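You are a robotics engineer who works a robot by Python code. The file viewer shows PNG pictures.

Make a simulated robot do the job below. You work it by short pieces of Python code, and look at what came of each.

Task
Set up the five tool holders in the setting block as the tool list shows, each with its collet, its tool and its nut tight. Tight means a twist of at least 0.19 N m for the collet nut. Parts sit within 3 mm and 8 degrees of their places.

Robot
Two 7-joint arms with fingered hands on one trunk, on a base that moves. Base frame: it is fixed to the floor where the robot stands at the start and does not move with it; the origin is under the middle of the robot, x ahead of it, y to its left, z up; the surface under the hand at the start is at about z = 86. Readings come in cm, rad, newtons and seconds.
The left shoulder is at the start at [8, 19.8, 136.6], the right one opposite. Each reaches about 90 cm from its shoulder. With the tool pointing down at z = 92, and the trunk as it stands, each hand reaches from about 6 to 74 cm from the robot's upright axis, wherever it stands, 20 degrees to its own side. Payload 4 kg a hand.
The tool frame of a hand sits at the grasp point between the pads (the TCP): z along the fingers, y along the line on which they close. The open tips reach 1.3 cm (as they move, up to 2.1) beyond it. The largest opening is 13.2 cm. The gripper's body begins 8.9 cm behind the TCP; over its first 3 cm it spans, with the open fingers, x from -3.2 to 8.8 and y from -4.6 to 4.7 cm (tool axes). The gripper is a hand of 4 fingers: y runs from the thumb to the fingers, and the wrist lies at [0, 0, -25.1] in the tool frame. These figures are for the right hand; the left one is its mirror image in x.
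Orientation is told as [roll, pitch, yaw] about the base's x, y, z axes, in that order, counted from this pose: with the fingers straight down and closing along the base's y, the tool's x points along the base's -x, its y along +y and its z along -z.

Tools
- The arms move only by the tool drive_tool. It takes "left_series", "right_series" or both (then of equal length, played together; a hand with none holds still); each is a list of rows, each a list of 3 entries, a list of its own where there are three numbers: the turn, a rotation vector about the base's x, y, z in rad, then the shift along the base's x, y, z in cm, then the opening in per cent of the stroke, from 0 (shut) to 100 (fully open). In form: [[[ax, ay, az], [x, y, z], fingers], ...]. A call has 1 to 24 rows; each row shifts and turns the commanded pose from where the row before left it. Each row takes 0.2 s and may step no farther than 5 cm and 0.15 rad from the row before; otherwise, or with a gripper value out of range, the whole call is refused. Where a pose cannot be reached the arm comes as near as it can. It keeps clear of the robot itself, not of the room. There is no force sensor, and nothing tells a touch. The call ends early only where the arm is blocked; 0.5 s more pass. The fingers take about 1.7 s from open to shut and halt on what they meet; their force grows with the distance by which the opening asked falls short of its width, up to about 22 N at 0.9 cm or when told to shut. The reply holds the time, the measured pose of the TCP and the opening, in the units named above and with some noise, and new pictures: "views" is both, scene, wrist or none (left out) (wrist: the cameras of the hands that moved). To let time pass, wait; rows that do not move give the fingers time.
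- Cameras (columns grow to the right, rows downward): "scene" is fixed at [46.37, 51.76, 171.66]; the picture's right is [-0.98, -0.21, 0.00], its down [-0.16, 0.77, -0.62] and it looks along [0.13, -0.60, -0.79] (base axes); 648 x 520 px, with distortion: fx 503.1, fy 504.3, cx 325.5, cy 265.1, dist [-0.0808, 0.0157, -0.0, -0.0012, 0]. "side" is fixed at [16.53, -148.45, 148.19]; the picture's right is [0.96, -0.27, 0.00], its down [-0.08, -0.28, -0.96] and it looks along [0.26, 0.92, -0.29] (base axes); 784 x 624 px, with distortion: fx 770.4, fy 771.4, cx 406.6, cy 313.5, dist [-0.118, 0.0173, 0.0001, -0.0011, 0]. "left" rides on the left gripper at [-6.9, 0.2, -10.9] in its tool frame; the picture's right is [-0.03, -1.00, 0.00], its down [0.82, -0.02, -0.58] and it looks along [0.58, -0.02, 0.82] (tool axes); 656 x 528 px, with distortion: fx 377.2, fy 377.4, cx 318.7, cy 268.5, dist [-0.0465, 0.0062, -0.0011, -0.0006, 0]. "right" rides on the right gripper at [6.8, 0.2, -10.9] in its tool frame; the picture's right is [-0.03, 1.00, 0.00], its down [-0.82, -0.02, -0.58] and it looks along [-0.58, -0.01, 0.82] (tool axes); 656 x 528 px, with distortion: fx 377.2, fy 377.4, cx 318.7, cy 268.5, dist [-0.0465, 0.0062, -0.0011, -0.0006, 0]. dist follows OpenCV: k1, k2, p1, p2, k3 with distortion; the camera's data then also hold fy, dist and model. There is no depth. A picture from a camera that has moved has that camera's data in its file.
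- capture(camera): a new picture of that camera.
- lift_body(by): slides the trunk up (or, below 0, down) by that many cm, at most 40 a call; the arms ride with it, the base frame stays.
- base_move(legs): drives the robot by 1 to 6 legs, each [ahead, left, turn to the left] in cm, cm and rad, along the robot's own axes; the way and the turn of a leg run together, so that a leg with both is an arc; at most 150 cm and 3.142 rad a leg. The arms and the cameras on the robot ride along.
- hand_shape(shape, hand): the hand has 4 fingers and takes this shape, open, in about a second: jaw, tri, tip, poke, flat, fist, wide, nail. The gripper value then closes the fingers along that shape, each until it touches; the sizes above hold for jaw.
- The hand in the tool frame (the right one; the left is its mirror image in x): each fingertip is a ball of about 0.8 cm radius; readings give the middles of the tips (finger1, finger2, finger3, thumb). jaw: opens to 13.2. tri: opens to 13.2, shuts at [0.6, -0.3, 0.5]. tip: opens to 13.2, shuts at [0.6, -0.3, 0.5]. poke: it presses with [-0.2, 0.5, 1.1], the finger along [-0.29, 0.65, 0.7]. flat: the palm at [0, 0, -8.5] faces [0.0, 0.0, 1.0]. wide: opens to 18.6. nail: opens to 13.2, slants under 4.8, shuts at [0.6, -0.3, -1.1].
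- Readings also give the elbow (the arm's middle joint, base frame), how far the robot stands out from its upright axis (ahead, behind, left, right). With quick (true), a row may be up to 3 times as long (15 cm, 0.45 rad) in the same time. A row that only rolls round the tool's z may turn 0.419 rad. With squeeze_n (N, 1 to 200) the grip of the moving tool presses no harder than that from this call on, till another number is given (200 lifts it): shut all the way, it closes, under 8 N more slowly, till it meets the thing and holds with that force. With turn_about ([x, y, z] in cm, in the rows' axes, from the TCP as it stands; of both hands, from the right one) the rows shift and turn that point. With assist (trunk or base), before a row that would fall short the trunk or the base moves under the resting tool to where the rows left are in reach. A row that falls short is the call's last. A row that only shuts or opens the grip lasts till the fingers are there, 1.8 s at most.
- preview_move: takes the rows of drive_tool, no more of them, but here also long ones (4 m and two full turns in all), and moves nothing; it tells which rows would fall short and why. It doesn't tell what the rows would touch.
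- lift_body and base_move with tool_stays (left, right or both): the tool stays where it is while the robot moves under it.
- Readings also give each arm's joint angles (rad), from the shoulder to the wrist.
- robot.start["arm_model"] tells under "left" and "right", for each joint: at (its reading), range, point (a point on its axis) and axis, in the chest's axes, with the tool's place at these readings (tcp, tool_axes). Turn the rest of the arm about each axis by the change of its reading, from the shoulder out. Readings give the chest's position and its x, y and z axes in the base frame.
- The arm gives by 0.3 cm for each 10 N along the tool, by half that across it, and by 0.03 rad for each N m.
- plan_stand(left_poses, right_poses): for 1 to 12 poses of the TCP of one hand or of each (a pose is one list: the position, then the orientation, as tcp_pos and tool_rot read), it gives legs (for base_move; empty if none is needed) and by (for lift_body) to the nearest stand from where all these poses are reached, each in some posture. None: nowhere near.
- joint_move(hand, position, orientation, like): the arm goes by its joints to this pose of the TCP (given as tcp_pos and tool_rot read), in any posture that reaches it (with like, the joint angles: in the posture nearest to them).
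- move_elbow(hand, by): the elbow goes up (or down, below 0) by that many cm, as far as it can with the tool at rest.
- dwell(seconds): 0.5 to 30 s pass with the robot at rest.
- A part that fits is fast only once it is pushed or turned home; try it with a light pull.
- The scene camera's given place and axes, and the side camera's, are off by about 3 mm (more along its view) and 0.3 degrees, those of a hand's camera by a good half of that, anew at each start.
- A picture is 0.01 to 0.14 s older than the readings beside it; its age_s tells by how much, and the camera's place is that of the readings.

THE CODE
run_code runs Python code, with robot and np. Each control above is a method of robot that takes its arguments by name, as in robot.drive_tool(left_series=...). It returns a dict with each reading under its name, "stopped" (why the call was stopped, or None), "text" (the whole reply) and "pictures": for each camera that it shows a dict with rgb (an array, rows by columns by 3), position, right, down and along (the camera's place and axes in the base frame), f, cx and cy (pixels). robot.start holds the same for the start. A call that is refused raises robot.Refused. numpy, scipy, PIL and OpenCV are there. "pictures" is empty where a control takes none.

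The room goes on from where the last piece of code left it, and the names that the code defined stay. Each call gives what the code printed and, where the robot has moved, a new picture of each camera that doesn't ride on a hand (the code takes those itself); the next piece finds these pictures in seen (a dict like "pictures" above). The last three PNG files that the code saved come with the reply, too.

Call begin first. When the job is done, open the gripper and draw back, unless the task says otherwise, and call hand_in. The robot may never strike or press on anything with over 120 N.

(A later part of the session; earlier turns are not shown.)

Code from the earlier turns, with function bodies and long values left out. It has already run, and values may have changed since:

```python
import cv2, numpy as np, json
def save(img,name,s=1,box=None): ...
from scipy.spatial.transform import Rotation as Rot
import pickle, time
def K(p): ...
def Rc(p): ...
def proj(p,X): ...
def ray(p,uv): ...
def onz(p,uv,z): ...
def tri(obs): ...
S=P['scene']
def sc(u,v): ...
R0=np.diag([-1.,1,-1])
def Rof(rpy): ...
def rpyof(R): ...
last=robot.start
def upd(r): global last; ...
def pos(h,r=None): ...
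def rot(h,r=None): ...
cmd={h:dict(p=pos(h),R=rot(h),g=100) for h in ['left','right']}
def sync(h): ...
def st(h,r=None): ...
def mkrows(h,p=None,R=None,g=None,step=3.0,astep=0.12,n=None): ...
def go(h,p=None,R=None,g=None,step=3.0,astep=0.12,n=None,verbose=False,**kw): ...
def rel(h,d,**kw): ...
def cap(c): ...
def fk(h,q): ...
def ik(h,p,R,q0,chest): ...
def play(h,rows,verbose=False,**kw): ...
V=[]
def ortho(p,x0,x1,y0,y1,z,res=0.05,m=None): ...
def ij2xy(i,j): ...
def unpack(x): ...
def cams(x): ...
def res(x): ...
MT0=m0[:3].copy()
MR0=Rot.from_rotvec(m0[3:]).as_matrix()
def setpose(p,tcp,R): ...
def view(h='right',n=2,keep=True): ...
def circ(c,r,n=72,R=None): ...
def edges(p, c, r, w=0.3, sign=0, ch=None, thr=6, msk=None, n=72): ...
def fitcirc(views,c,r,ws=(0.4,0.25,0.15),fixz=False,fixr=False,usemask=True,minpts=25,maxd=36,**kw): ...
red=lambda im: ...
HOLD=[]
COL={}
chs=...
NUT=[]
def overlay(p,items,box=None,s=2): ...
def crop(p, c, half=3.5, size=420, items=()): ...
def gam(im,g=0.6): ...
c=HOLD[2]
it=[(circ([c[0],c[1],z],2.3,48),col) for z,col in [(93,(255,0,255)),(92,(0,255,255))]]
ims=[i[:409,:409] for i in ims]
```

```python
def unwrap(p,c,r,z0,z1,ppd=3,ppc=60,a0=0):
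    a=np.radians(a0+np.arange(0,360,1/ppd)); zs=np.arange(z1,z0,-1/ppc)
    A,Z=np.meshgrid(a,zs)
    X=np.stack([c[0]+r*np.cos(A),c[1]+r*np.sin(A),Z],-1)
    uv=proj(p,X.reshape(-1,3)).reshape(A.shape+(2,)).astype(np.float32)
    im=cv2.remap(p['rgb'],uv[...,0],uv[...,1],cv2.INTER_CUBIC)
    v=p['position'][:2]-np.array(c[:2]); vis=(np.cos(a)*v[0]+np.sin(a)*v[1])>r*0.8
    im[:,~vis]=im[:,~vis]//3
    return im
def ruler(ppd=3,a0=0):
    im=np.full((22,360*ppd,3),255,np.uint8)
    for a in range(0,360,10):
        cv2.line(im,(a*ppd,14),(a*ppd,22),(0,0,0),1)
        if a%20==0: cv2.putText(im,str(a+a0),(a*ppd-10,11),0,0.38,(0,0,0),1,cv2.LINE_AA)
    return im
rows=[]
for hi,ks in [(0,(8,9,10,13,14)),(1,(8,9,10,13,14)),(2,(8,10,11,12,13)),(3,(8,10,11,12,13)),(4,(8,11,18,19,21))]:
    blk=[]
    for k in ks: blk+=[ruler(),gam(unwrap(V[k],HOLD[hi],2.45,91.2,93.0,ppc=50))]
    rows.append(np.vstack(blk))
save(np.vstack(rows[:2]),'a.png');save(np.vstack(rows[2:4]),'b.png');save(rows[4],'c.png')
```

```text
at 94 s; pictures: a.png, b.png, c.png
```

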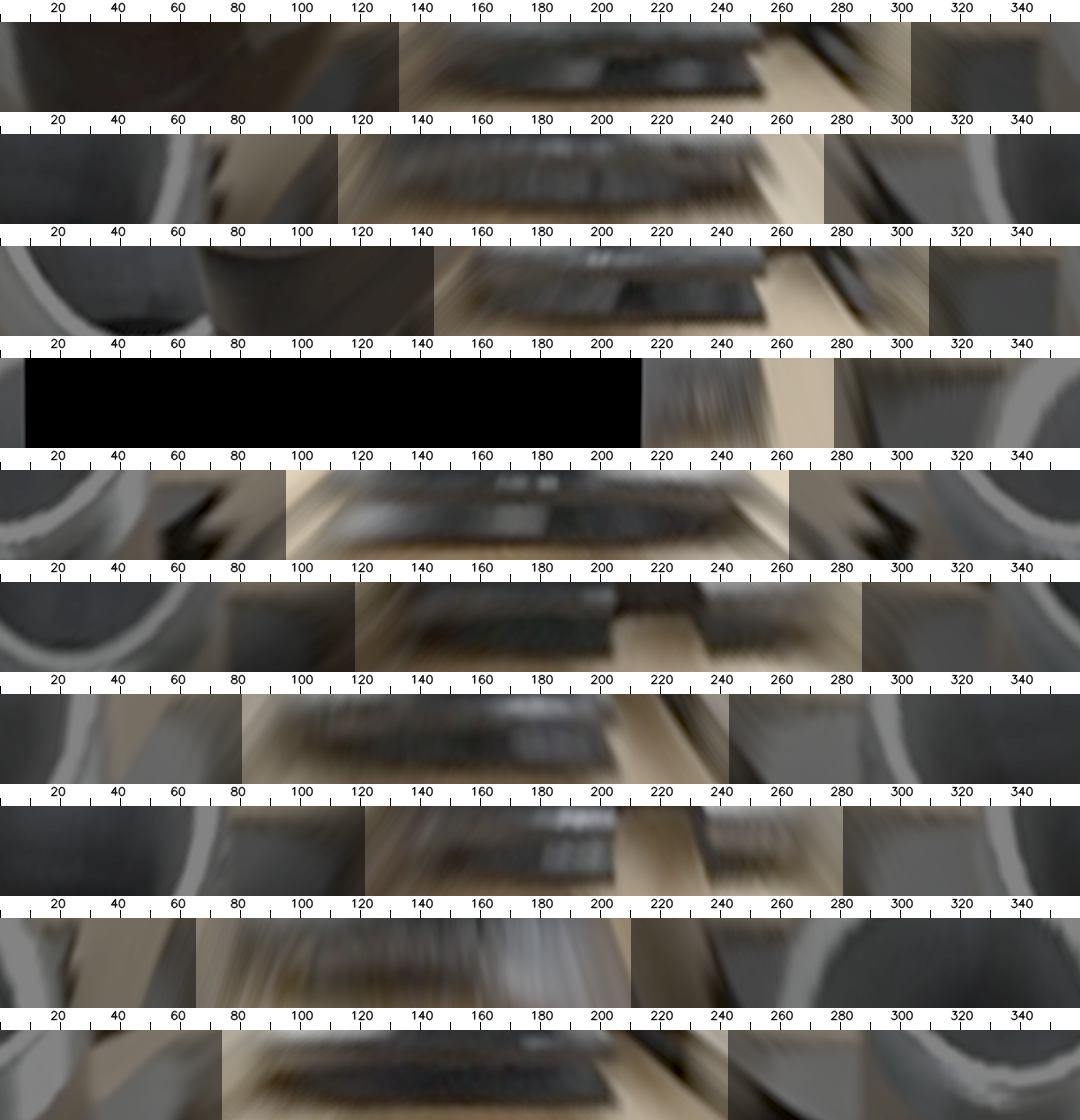

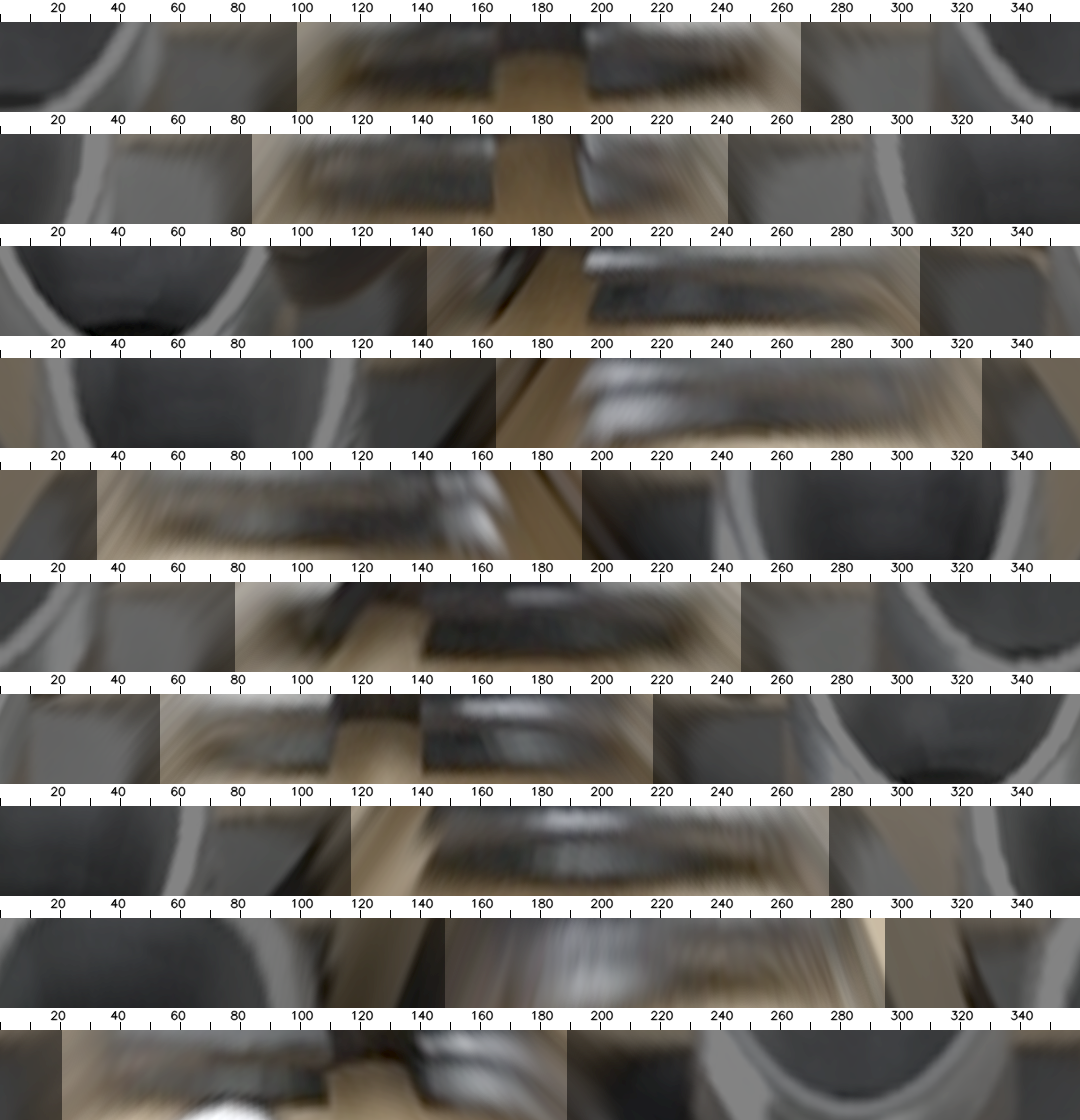

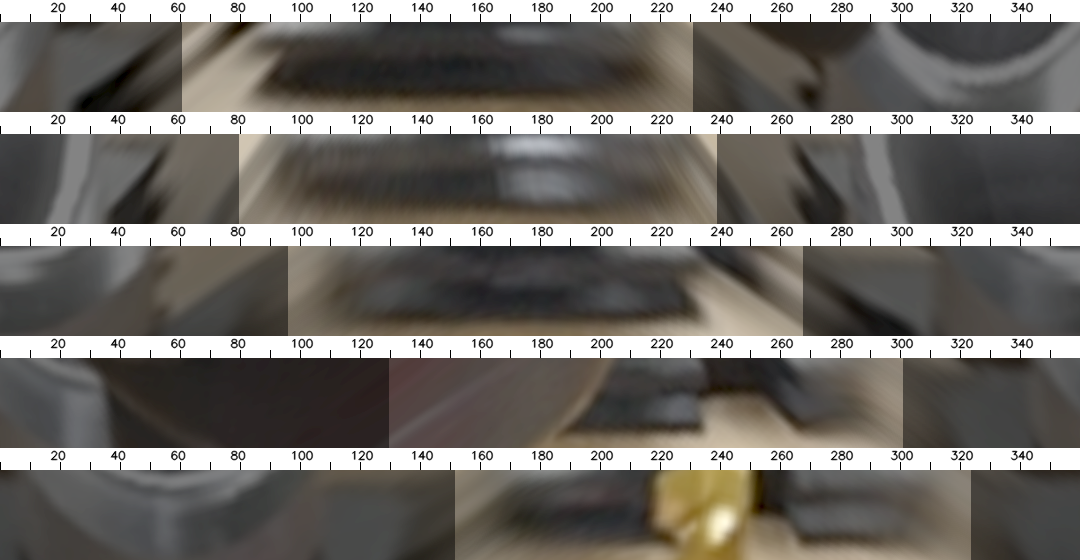

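```python
SLOT=np.radians([90,39.7,0,-55,69.5])
def meas(h='right',n=2):
    ps=[];Rs=[]
    for i in range(n):
        upd(robot.dwell(seconds=0.5)); ps.append(pos(h)); Rs.append(rot(h))
        if h=='right':
            p=cap(h); R=Rc(p).T@MR0.T; ps.append(p['position']-R@MT0); Rs.append(R)
    return np.mean(ps,0),Rot.from_matrix(Rs).mean().as_matrix()
def fine(p,R,h='right',it=3,tol=0.05,atol=0.003,n=2,move=True,verbose=True,**kw):
    p=np.array(p,float); R=Rof(R) if np.shape(R)==(3,) else R
    if move: go(h,p,R,**kw)
    for i in range(it+1):
        pm,Rm=meas(h,n); e=p-pm; a=Rot.from_matrix(R@Rm.T).as_rotvec()
        if verbose: print('  err',e,a)
        if i==it or (np.linalg.norm(e[:2])<tol and abs(e[2])<2*tol and np.linalg.norm(a)<atol): break
        if np.linalg.norm(e)>1 or np.linalg.norm(a)>0.05: raise RuntimeError('large error')
        go(h,cmd[h]['p']+e,Rot.from_rotvec(a).as_matrix()@cmd[h]['R'])
    return pm,Rm
def W2G(w): return float(np.clip(w/13.2*100,0,100))
t0=time.time()
go('right',[70,5,108],[0,0,0.8],g=W2G(3.4))
c=HOLD[0]
fine([c[0],c[1],99.5],[0,0,SLOT[0]]); st('right')
p=view(); print(p['tips'],time.time()-t0)
save(overlay(p,[(circ(c,1.68,24),(255,0,255))]),'a.png')
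```

```text
  err [-0.042 -0.049  0.269] [-0.002  0.002  0.004]
  err [ 0.061 -0.098 -0.208] [-0.001 -0.003 -0.006]
  err [ 0.036  0.071 -0.029] [-0.    -0.003  0.003]
  err [ 0.03   0.008 -0.111] [-0.002  0.005  0.004]
right t 105.9 p [78.18, 25.1, 99.57] r [-0.005, -0.002, 1.567] w 3.37 q [-0.419, 0.967, 0.284, 0.25, 2.578, 1.803, -0.145] cmd [78.34  24.97  99.532] stop None
[[ 1.74  2.48  0.47]
 [-1.71  2.52  0.55]
 [-1.84 -2.54  0.5 ]
 [ 1.86 -2.47  0.52]] 18.75217318534851
at 107 s; pictures: scene, side, a.png
```

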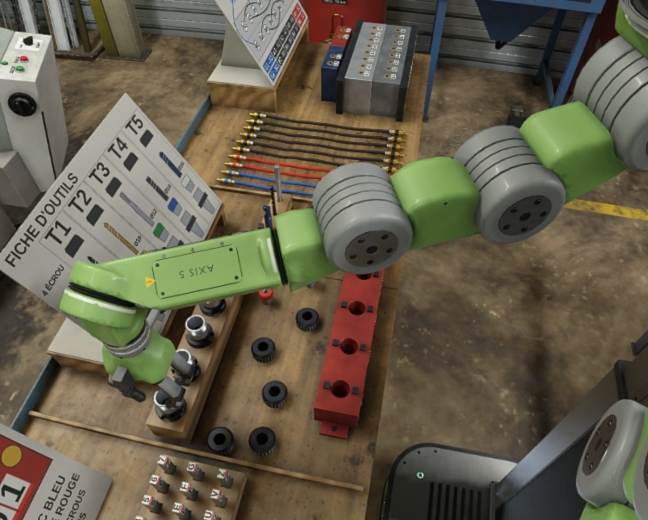

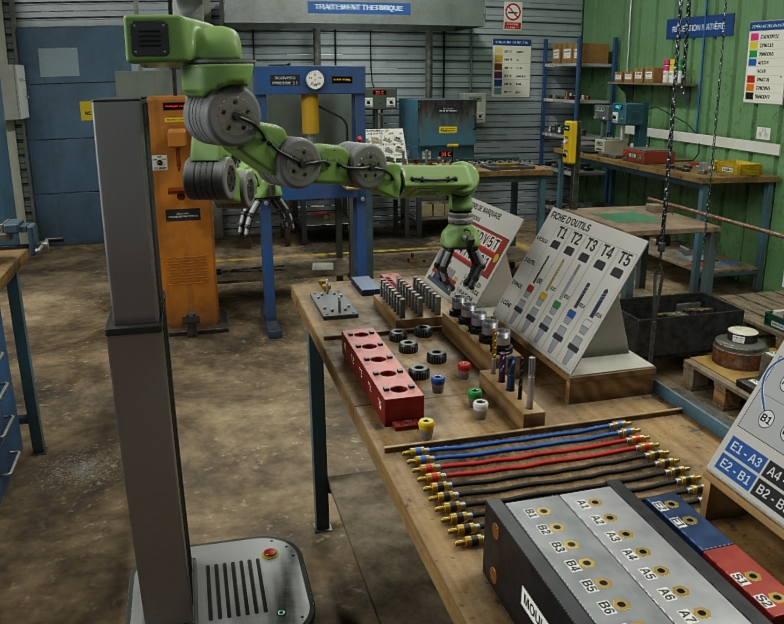

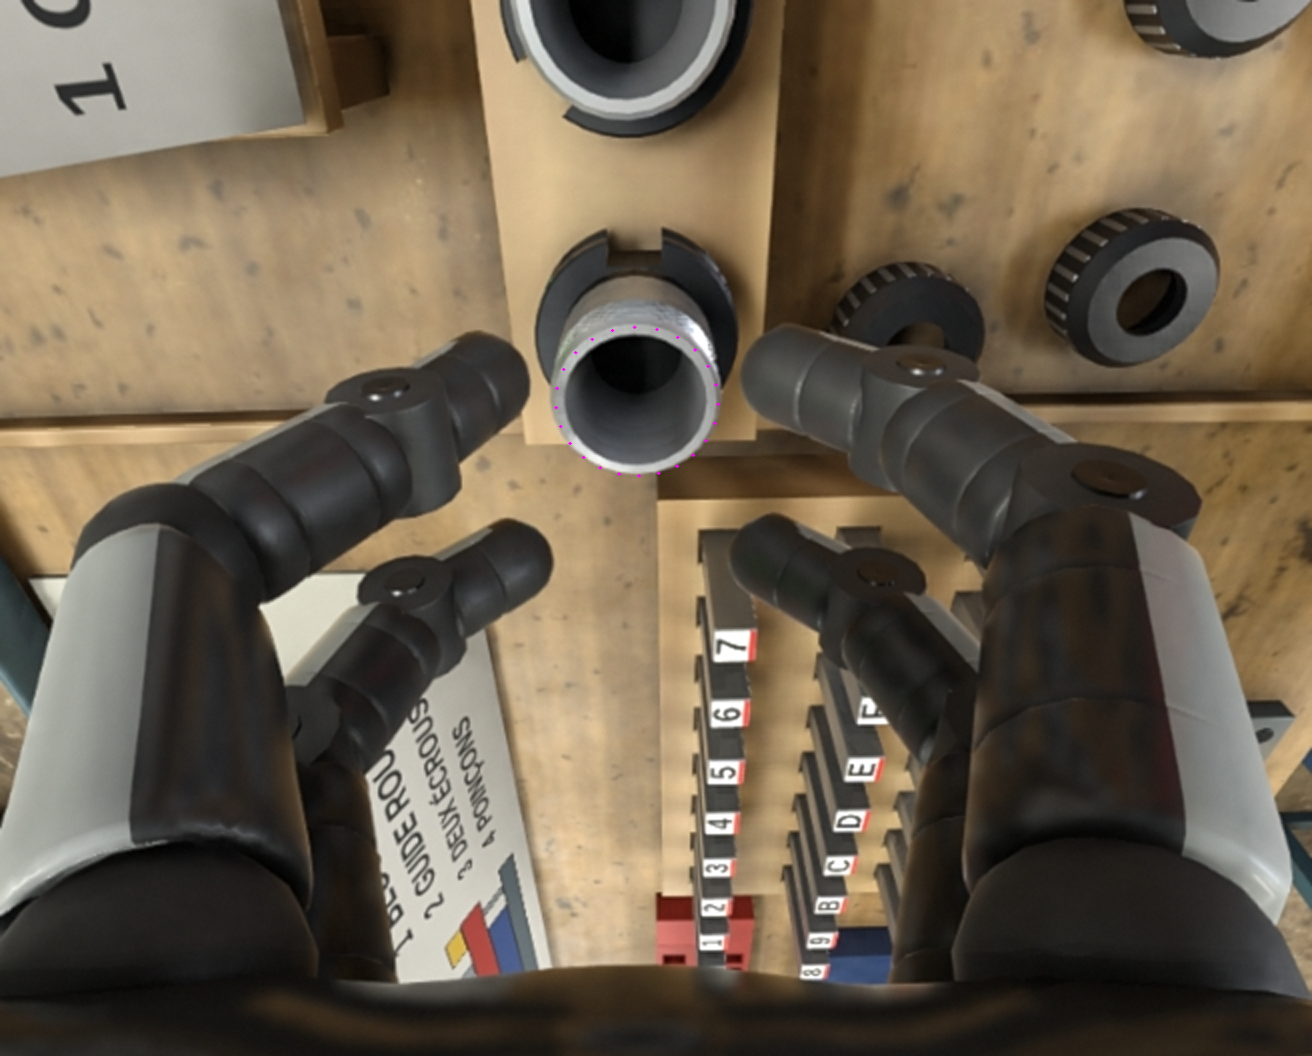

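```python
def fine(p,R,h='right',it=3,tol=0.06,atol=0.005,n=2,move=True,verbose=False,gain=0.7,**kw):
    p=np.array(p,float); R=Rof(R) if np.shape(R)==(3,) else R
    if move: go(h,p,R,**kw)
    for i in range(it+1):
        pm,Rm=meas(h,n); e=p-pm; a=Rot.from_matrix(R@Rm.T).as_rotvec()
        if verbose: print('  err',e,a)
        if i==it or (np.linalg.norm(e[:2])<tol and abs(e[2])<2*tol and abs(a).max()<atol): break
        if np.linalg.norm(e)>1 or np.linalg.norm(a)>0.05: raise RuntimeError('large error')
        go(h,cmd[h]['p']+gain*e,Rot.from_rotvec(gain*a).as_matrix()@cmd[h]['R'])
    print('  fine',i,e,a)
    return pm,Rm
fine([c[0],c[1],94.8],[0,0,SLOT[0]],step=1.5,verbose=True)
p0=view()
r=go('right',g=0,squeeze_n=12); st('right')
p=view(); print(p['tips'],p['g'],p['tcp'])
save(overlay(p0,[(circ(c,1.68,24),(255,0,255))],(150,80,500,380),3),'a.png')
save(overlay(p,[(circ(c,1.68,24),(255,0,255))],(150,80,500,380),3),'b.png')
```

```text
STOPPED/SHORT None
time_s: 108.2
left_tcp_pos: [36.24, 76.87, 105.8]
left_tool_rot: [0.007, -0.001, 1.998]
left_grip_width: 13.17
left_shape: jaw
left_fingertips: [[-1.75, 7.37, 0.52], [1.81, 7.44, 0.5], [1.77, -7.42, 0.48], [-1.81, -7.44, 0.51]]
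left_joint angles: [1.21, -0.379, 1.463, 0.922, 2.002, 2.684, -1.916]
left_elbow: [25.74, 49.42, 121.6]
right_tcp_pos: [77.96, 25.04, 95.54]
right_tool_rot: [-0.005, -0.002, 1.567]
right_grip_width: 3.37
right_shape: jaw
right_fingertips: [[1.74, 2.48, 0.47], [-1.71, 2.52, 0.55], [-1.84, -2.54, 0.5], [1.86, -2.47, 0.52]]
right_joint angles: [-0.419, 1.121, 0.028, 0.208, 2.662, 1.609, -0.059]
right_elbow: [50.97, 13.09, 130.84]
right hand out of reach, approached as far as the arm can: row 4 (row 4: the arm is stretched; short by 0.8 cm and 0.0 rad)
right joints allow a turn about the tool's z of: [2.967, -2.967]
trunk travel left (down, up): [-83.4, 0.6]
robot x, y, heading: [13.79, 19.97, -0.007]
stands out: [70.5, 27.5, 65.9, 28.5]
chest position: [14.43, 20.35, 141.84]
chest axes: [[1.0, -0.0031, -0.0023], [0.0031, 1.0, -0.0016], [0.0023, 0.0016, 1.0]]
Traceback (most recent call last):
  File "code20", line 13, in <module>
    fine([c[0],c[1],94.8],[0,0,SLOT[0]],step=1.5,verbose=True)
    ~~~~^^^^^^^^^^^^^^^^^^^^^^^^^^^^^^^^^^^^^^^^^^^^^^^^^^^^^^
  File "code20", line 4, in fine
    if move: go(h,p,R,**kw)
             ~~^^^^^^^^^^^^
  File "code3", line 38, in go
    return play(h,rows,verbose,**kw)
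  File "code5", line 12, in play
    raise RuntimeError('move cut short')
RuntimeError: move cut short
at 108 s; pictures: scene, side
```

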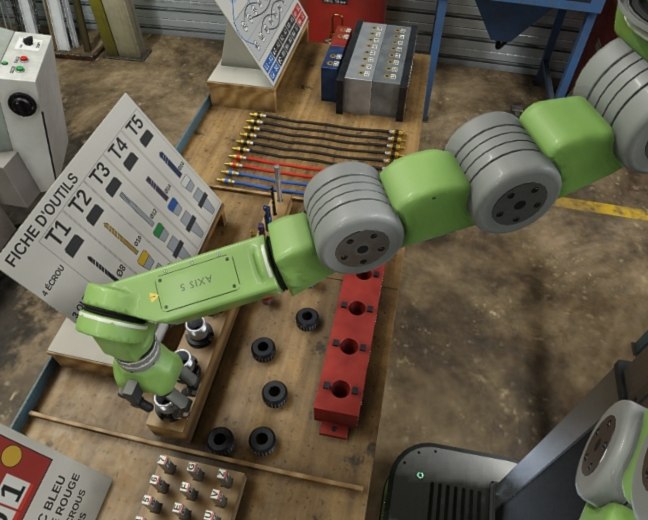

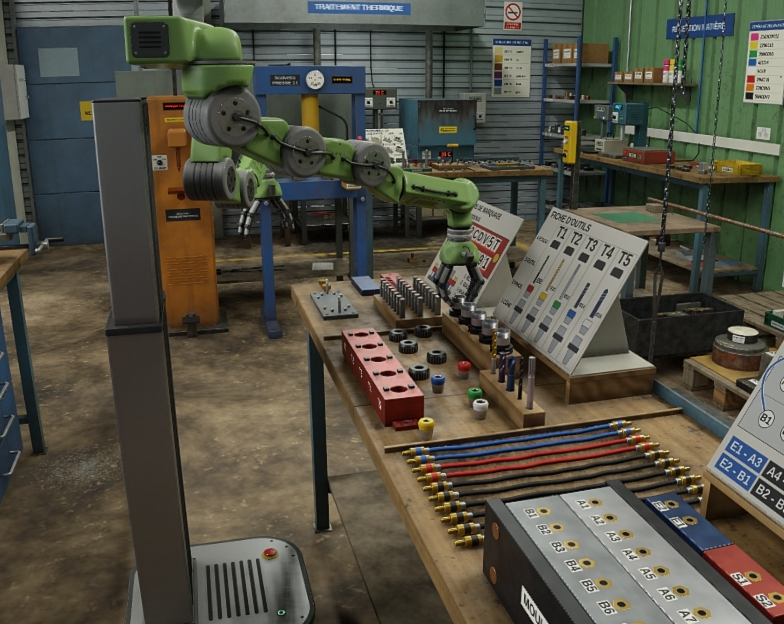

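```python
go('right',[78.2,25.05,101],[0,0,SLOT[0]],step=1.5)
go('right',[72,20,104])
def base(legs,**kw):
    r=upd(robot.base_move(legs=legs,**kw)); 
    if r['stopped']: print(r['text'])
    upd(robot.dwell(seconds=1.0)); sync('left'); sync('right'); print('base',last['robot x, y, heading'],last['chest position'],last['right_tcp_pos'])
def lift(by,**kw):
    r=upd(robot.lift_body(by=by,**kw)); 
    if r['stopped']: print(r['text'])
    upd(robot.dwell(seconds=0.5)); sync('left'); sync('right'); print('chest',last['chest position'],last['right_tcp_pos'])
base([[0.5,7,0]]); lift(-2)
fine([c[0],c[1],99.5],[0,0,SLOT[0]],it=1)
fine([c[0],c[1],94.8],[0,0,SLOT[0]],step=1.5,verbose=True); st('right')
p0=view()
save(overlay(p0,[(circ(c,1.68,24),(255,0,255))],(150,80,500,380),3),'a.png')
```

```text
base [14.52, 26.84, -0.005] [14.93, 27.21, 142.27] [72.56, 27.02, 104.12]
chest [14.85, 27.2, 140.5] [72.53, 27.1, 101.99]
  fine 1 [-0.092 -0.062 -0.013] [ 0.    -0.002  0.003]
  err [-0.204 -0.068 -0.12 ] [ 0.001 -0.002  0.003]
  err [-0.03  -0.025  0.016] [ 0.001 -0.002  0.003]
  fine 1 [-0.03  -0.025  0.016] [ 0.001 -0.002  0.003]
right t 123.2 p [78.22, 25.08, 94.81] r [0.002, 0.001, 1.568] w 3.37 q [-0.312, 0.73, 0.353, 0.503, 2.517, 1.93, -0.312] cmd [78.142 24.998 94.716] stop None
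at 124 s; pictures: scene, side, a.png
```

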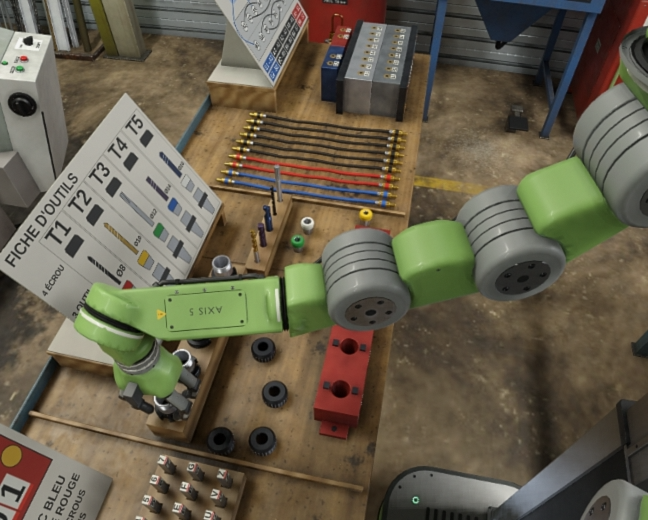

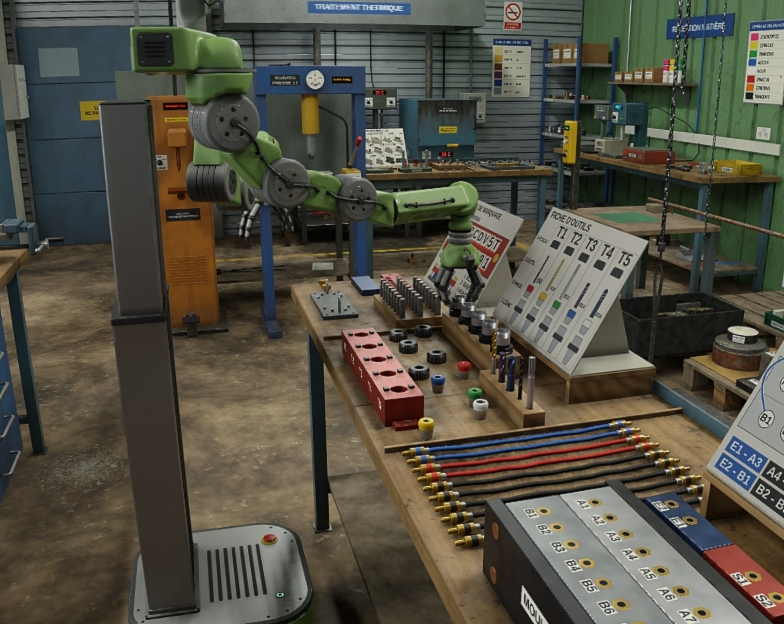

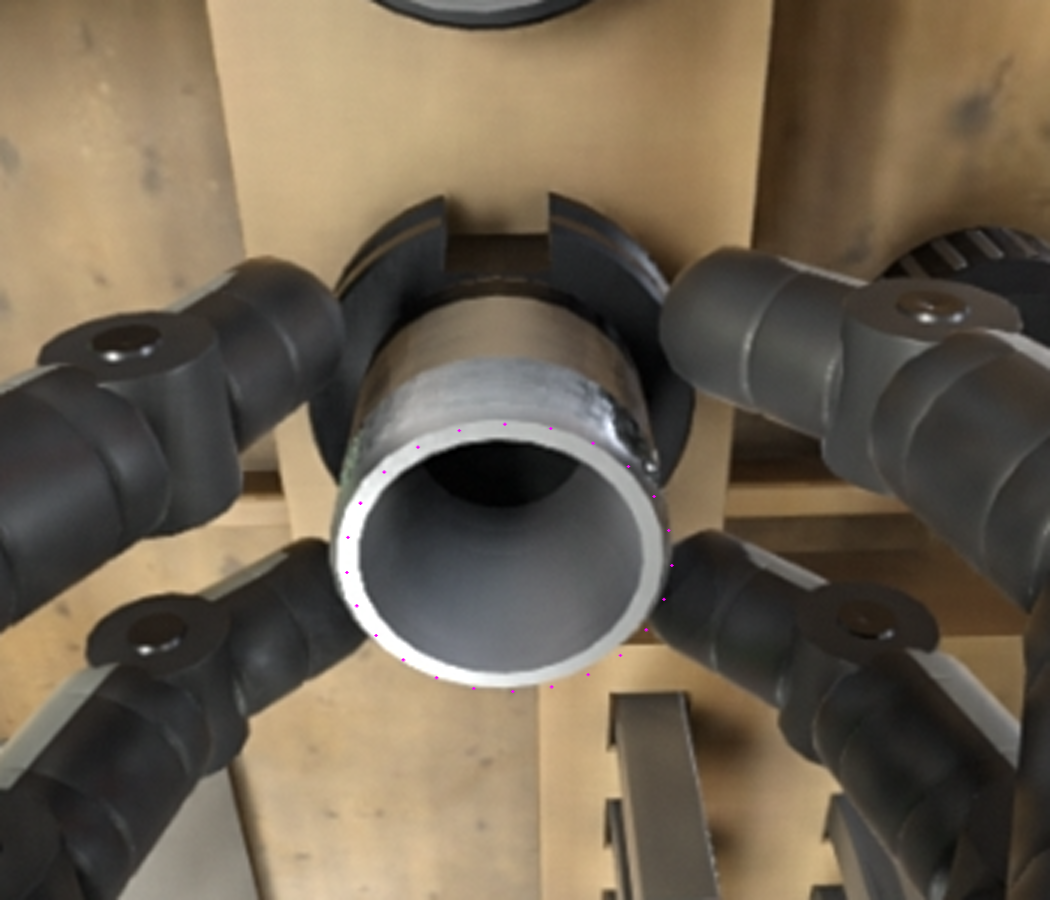

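```python
r=go('right',g=0,squeeze_n=12); st('right')
p=view(); print(p['tips'],p['g'],p['tcp'])
f=fitcirc([p],[c[0],c[1],96.2],1.68,ws=(0.2,0.12),sign=-1,fixz=True,usemask=False); f2=fitcirc([p],f['c'],1.45,ws=(0.12,0.12),sign=1,fixz=True,usemask=False); print(f,f2)
save(overlay(p,[(circ(c,1.68,24),(255,0,255))],(150,80,500,380),3),'a.png')
rel('right',[0,0,2],step=0.7)
p1=view(); print(p1['tips'],p1['g'],p1['tcp'])
save(overlay(p1,[],(150,80,500,380),3),'b.png')
```

```text
right t 126.1 p [78.2, 25.09, 94.75] r [0.002, 0.003, 1.568] w 1.41 q [-0.314, 0.728, 0.354, 0.504, 2.515, 1.932, -0.312] cmd [78.142 24.998 94.716] stop None
[[ 1.8   1.38  0.51]
 [-1.86  1.3   0.39]
 [-1.78 -1.39  0.56]
 [ 1.93 -1.33  0.51]] 1.41 [78.3   25.089 94.729]
{'c': array([78.32 , 24.991, 96.262]), 'r': np.float64(1.662), 'nv': 1, 'med': np.float64(0.004)} {'c': array([78.317, 24.99 , 96.261]), 'r': np.float64(1.451), 'nv': 1, 'med': np.float64(0.003)}
[[ 1.8   1.38  0.51]
 [-1.81  1.28  0.34]
 [-1.8  -1.26  0.53]
 [ 1.86 -1.28  0.52]] 1.31 [78.271 25.049 96.895]
at 129 s; pictures: scene, side, a.png, b.png
```

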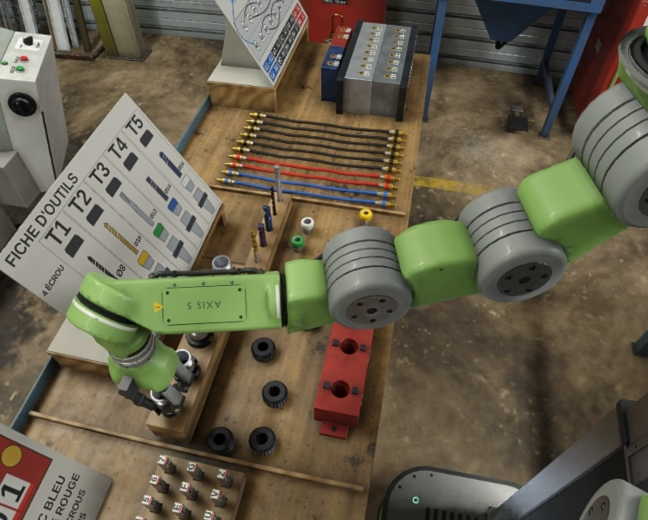

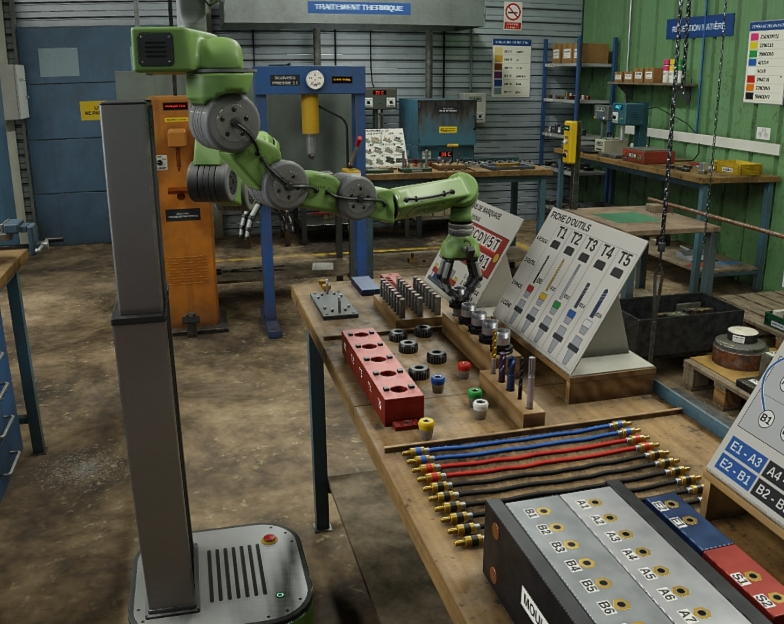

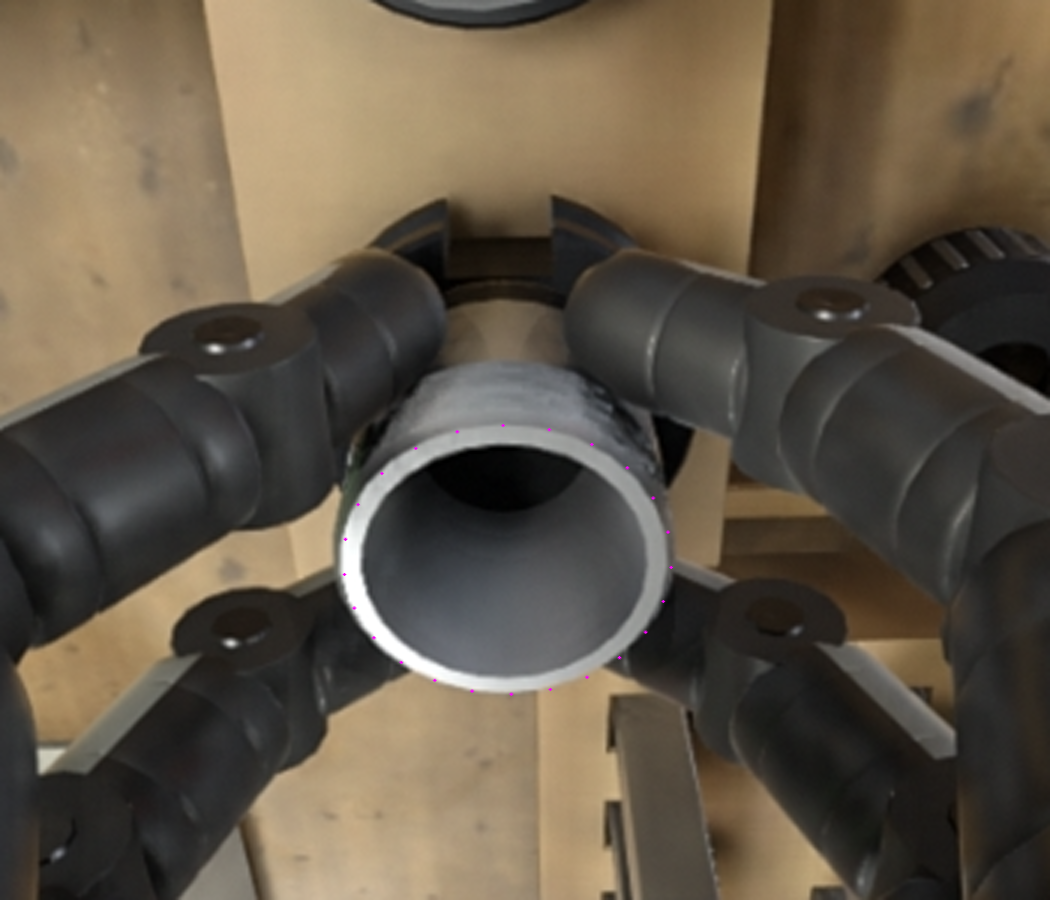

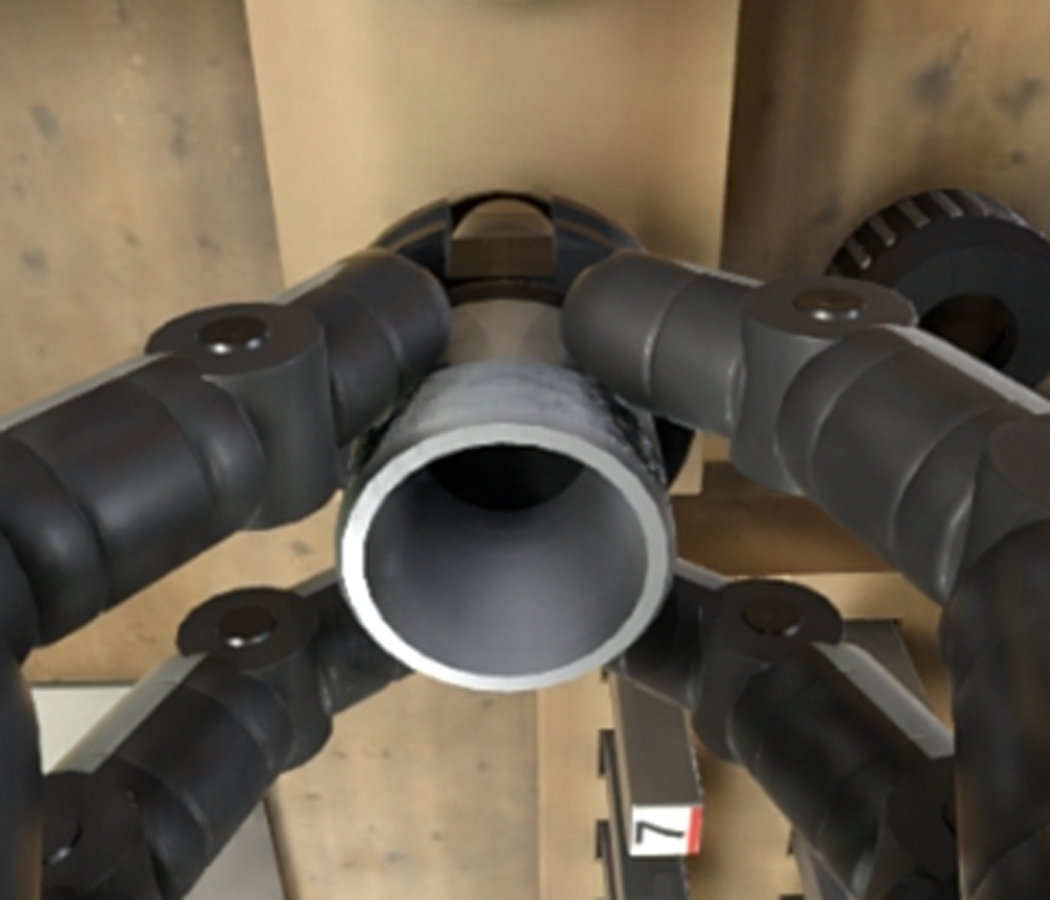

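```python
rel('right',[0,0,5.5],step=1.2)
go('right',[64,20,102.5],[0,0,0.7],step=2.5)
SK=np.array([[51.306,15.813],[51.319,7.418],[51.333,-0.976],[51.343,-9.371],[51.352,-17.76]])
BYAW=np.arctan2(SK[4,0]-SK[0,0],SK[0,1]-SK[4,1]); print(BYAW)
fine([*SK[0],102.2],[0,0,BYAW],step=2.5,it=2); st('right')
p=view(); print(p['tips'],p['g'])
save(overlay(p,[],(150,80,500,380),3),'a.png')
sd=cap('side'); sc_=cap('scene')
c0=[*SK[0],97]
it=[(np.array([[*SK[0],z] for z in np.arange(91.5,104,1)]),(0,255,0))]
save(np.hstack([crop(sd,c0,9,600,it),crop(sc_,c0,9,600,it)]),'b.png')
```

```text
0.0013701477739449448
  fine 2 [-0.051  0.067 -0.016] [-0.002 -0.001 -0.   ]
right t 139.7 p [51.3, 15.77, 102.21] r [0.004, 0.002, 0.001] w 1.3 q [-0.291, -0.747, 1.316, 1.431, 2.03, 2.66, 0.744] cmd [ 51.235  15.717 102.052] stop None
[[ 1.8   1.38  0.51]
 [-1.8   1.18  0.46]
 [-1.8  -1.26  0.53]
 [ 1.86 -1.28  0.52]] 1.3
at 141 s; pictures: scene, side, a.png, b.png
```

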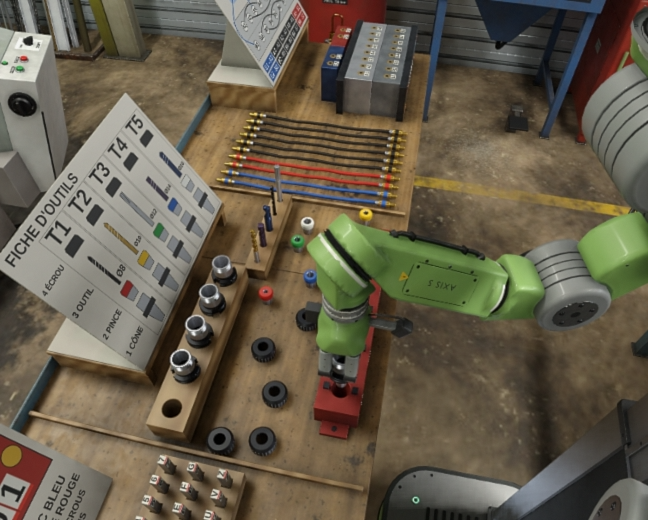

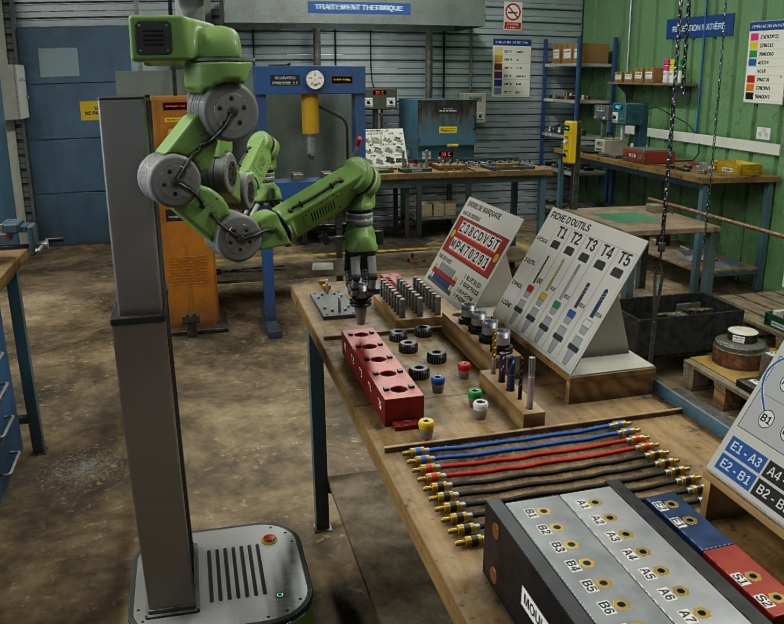

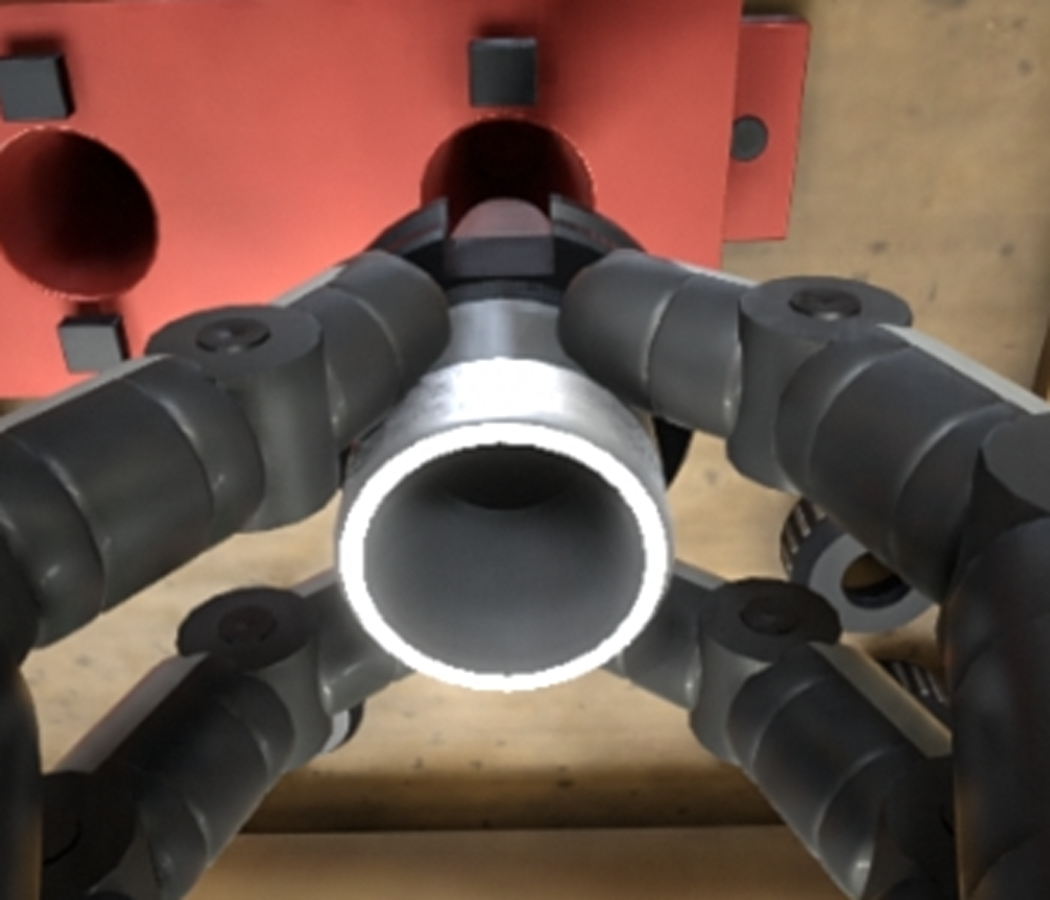

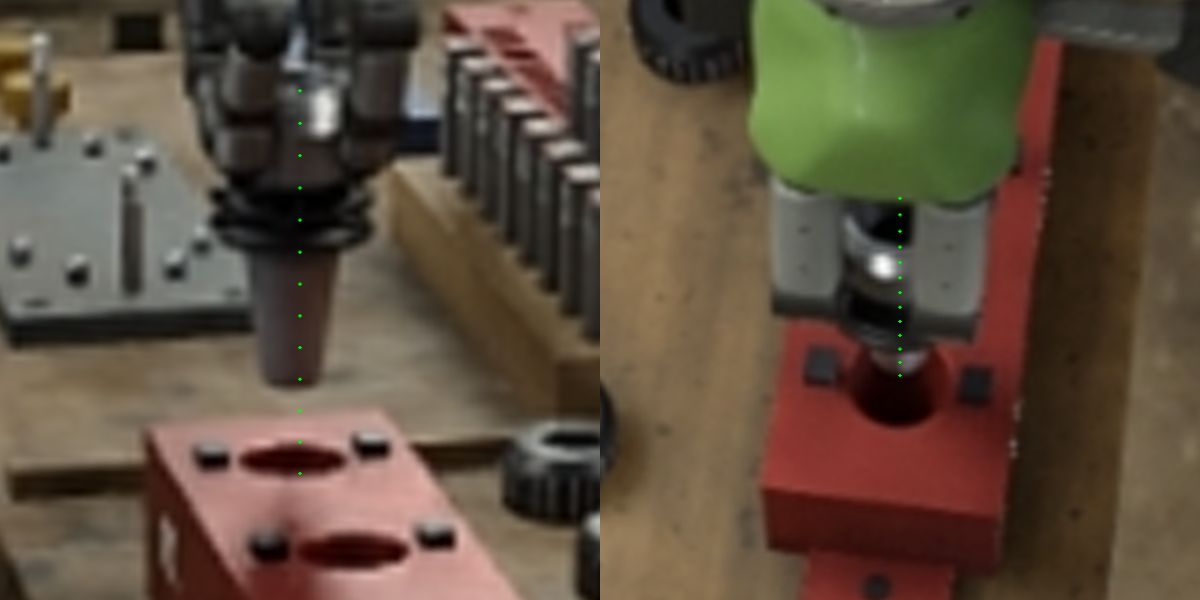

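```python
def handcam(p):
    q=dict(p); setpose(q,np.zeros(3),R0.copy()); return q
def inhand_holder(p):
    q=handcam(p)
    f=fitcirc([q],[0,0,1.5],1.45,ws=(0.2,0.12,0.1),sign=1,fixr=True,usemask=False)
    return f
print(inhand_holder(p1),inhand_holder(p))
fine([*SK[0],96.0],[0,0,BYAW],step=1.2,it=2,tol=0.05)
p=view(); f=inhand_holder(p); print(f,p['tcp'],rpyof(p['R']))
def slotview(p,ctr,ztop):
    a=gam(unwrap(p,ctr,2.45,ztop-6.2,ztop-3.0,ppd=12,ppc=150))[:,150*12:210*12]
    a=a.copy()
    for dg in (-15.5,0,15.5): cv2.line(a,(int((30+dg)*12),0),(int((30+dg)*12),a.shape[0]),(0,255,0),1)
    return a
ctr=p['tcp']+p['R']@R0.T@f['c']; print(ctr)
save(overlay(p,[],(230,90,410,220),6),'a.png'); save(slotview(p,ctr,ctr[2]),'b.png')
```

```text
{'c': array([-0.116, -0.   ,  1.532]), 'r': np.float64(1.45), 'nv': 1, 'med': np.float64(0.003)} {'c': array([-0.076, -0.016,  1.456]), 'r': np.float64(1.45), 'nv': 1, 'med': np.float64(0.004)}
  fine 2 [ 0.014  0.05  -0.093] [ 0.009 -0.001 -0.   ]
{'c': array([-0.065, -0.042,  1.453]), 'r': np.float64(1.45), 'nv': 1, 'med': np.float64(0.005)} [51.291 15.763 96.09 ] [-0.009  0.001  0.001]
[51.227 15.734 97.544]
at 148 s; pictures: scene, side, a.png, b.png
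```

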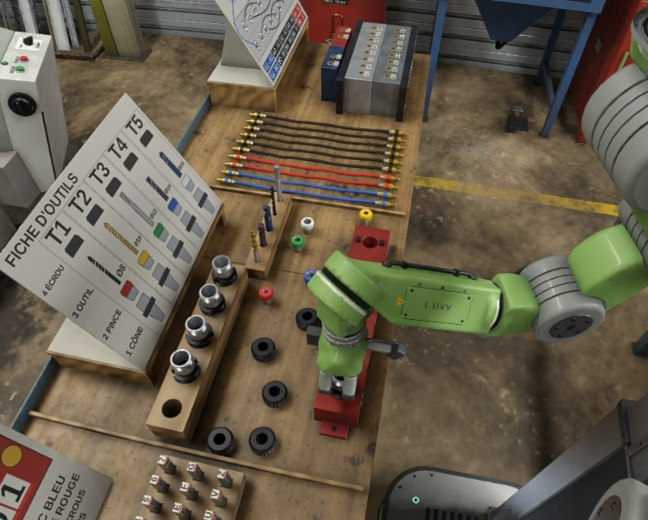

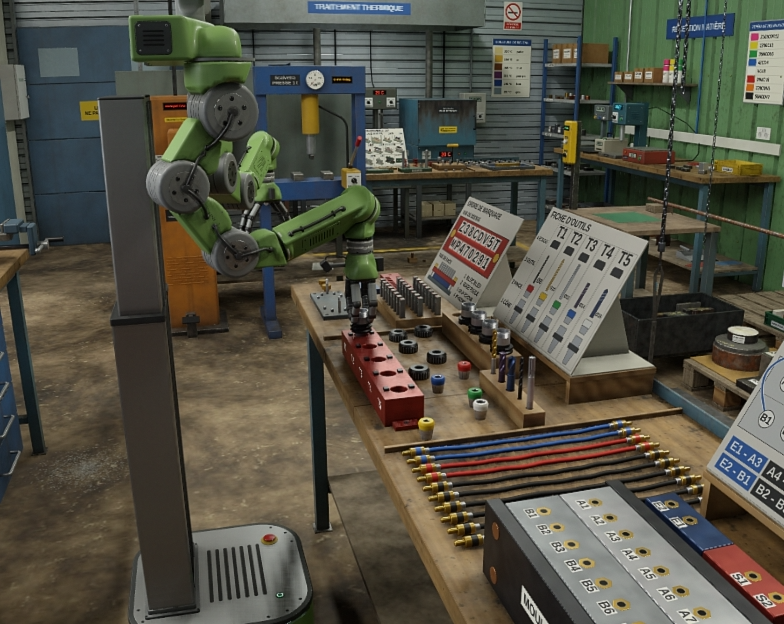

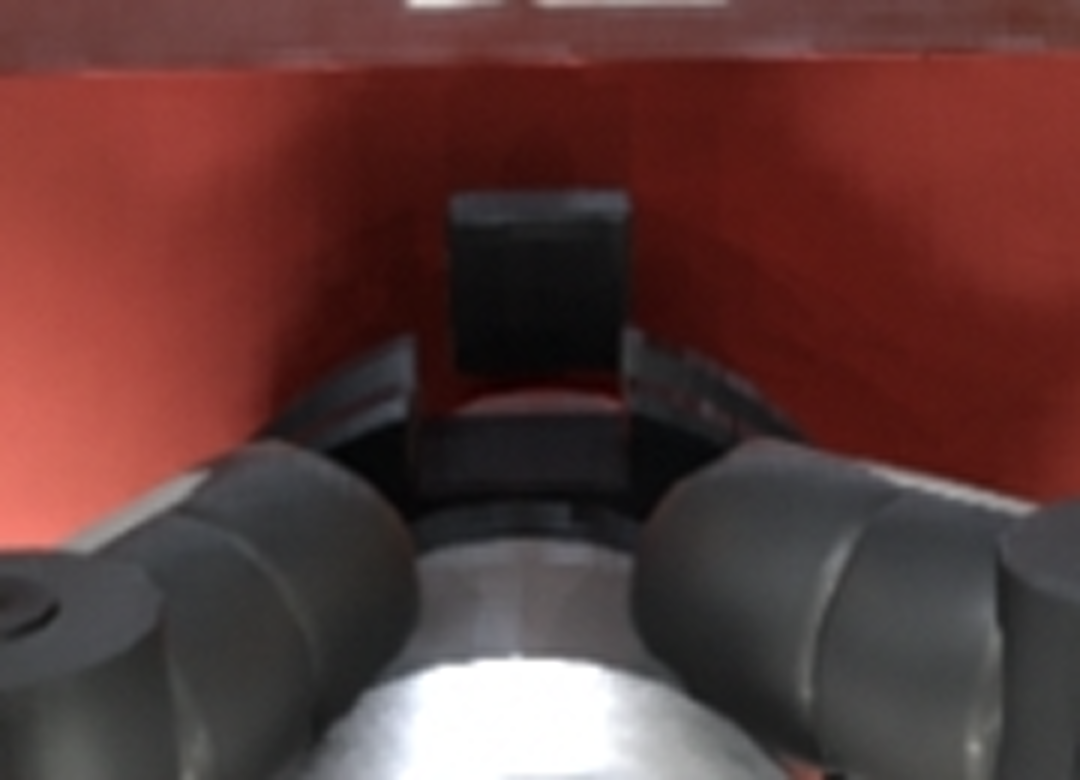

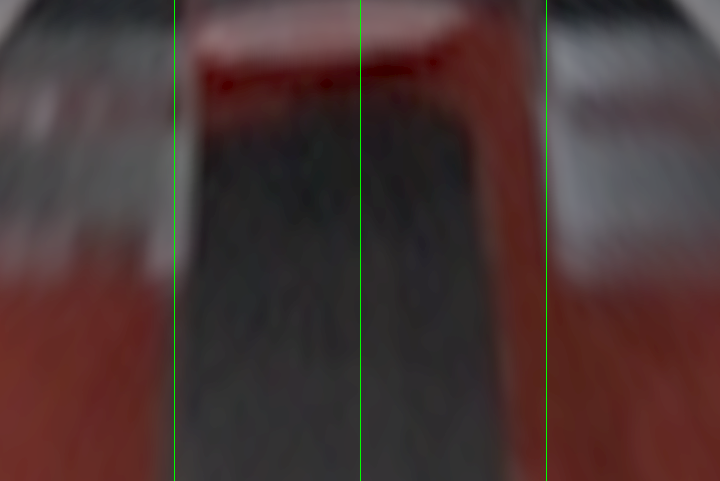

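```python
go('right',cmd['right']['p']+[0.07,0.08,0],Rot.from_rotvec([0.005,0,-0.012]).as_matrix()@cmd['right']['R'])
ims=[]
for dz in [0,-0.5,-0.4,-0.3,-0.3]:
    if dz: rel('right',[0,0,dz])
    p=view(keep=False); f=inhand_holder(p)
    print(cmd['right']['p'],p['tcp'],rpyof(p['R']),f['c'],p['tcp']+p['R']@R0.T@f['c'],p['g'])
    ims.append(gam(overlay(p,[],(270,100,370,200),4),0.7))
save(np.vstack([np.hstack(ims[:3]),np.hstack(ims[3:]+[ims[0]*0])]),'a.png')
```

```text
[51.405 15.718 95.858] [51.471 15.86  96.05 ] [ 0.002 -0.004 -0.006] [-0.088 -0.038  1.485] [51.378 15.82  97.534] 1.33
[51.405 15.718 95.358] [51.439 15.903 95.446] [ 0.001 -0.005 -0.007] [-0.08  -0.028  1.479] [51.351 15.875 96.925] 1.32
[51.405 15.718 94.958] [51.364 15.915 95.115] [ 0.001 -0.003 -0.007] [-0.062 -0.008  1.466] [51.297 15.906 96.58 ] 1.37
[51.405 15.718 94.658] [51.399 15.869 94.94 ] [ 0.001 -0.004 -0.007] [-0.058  0.005  1.505] [51.335 15.873 96.445] 1.43
[51.405 15.718 94.358] [51.409 15.87  94.883] [-0.002 -0.009 -0.006] [-0.017 -0.008  1.479] [51.379 15.865 96.361] 1.45
at 156 s; pictures: scene, side, a.png
```

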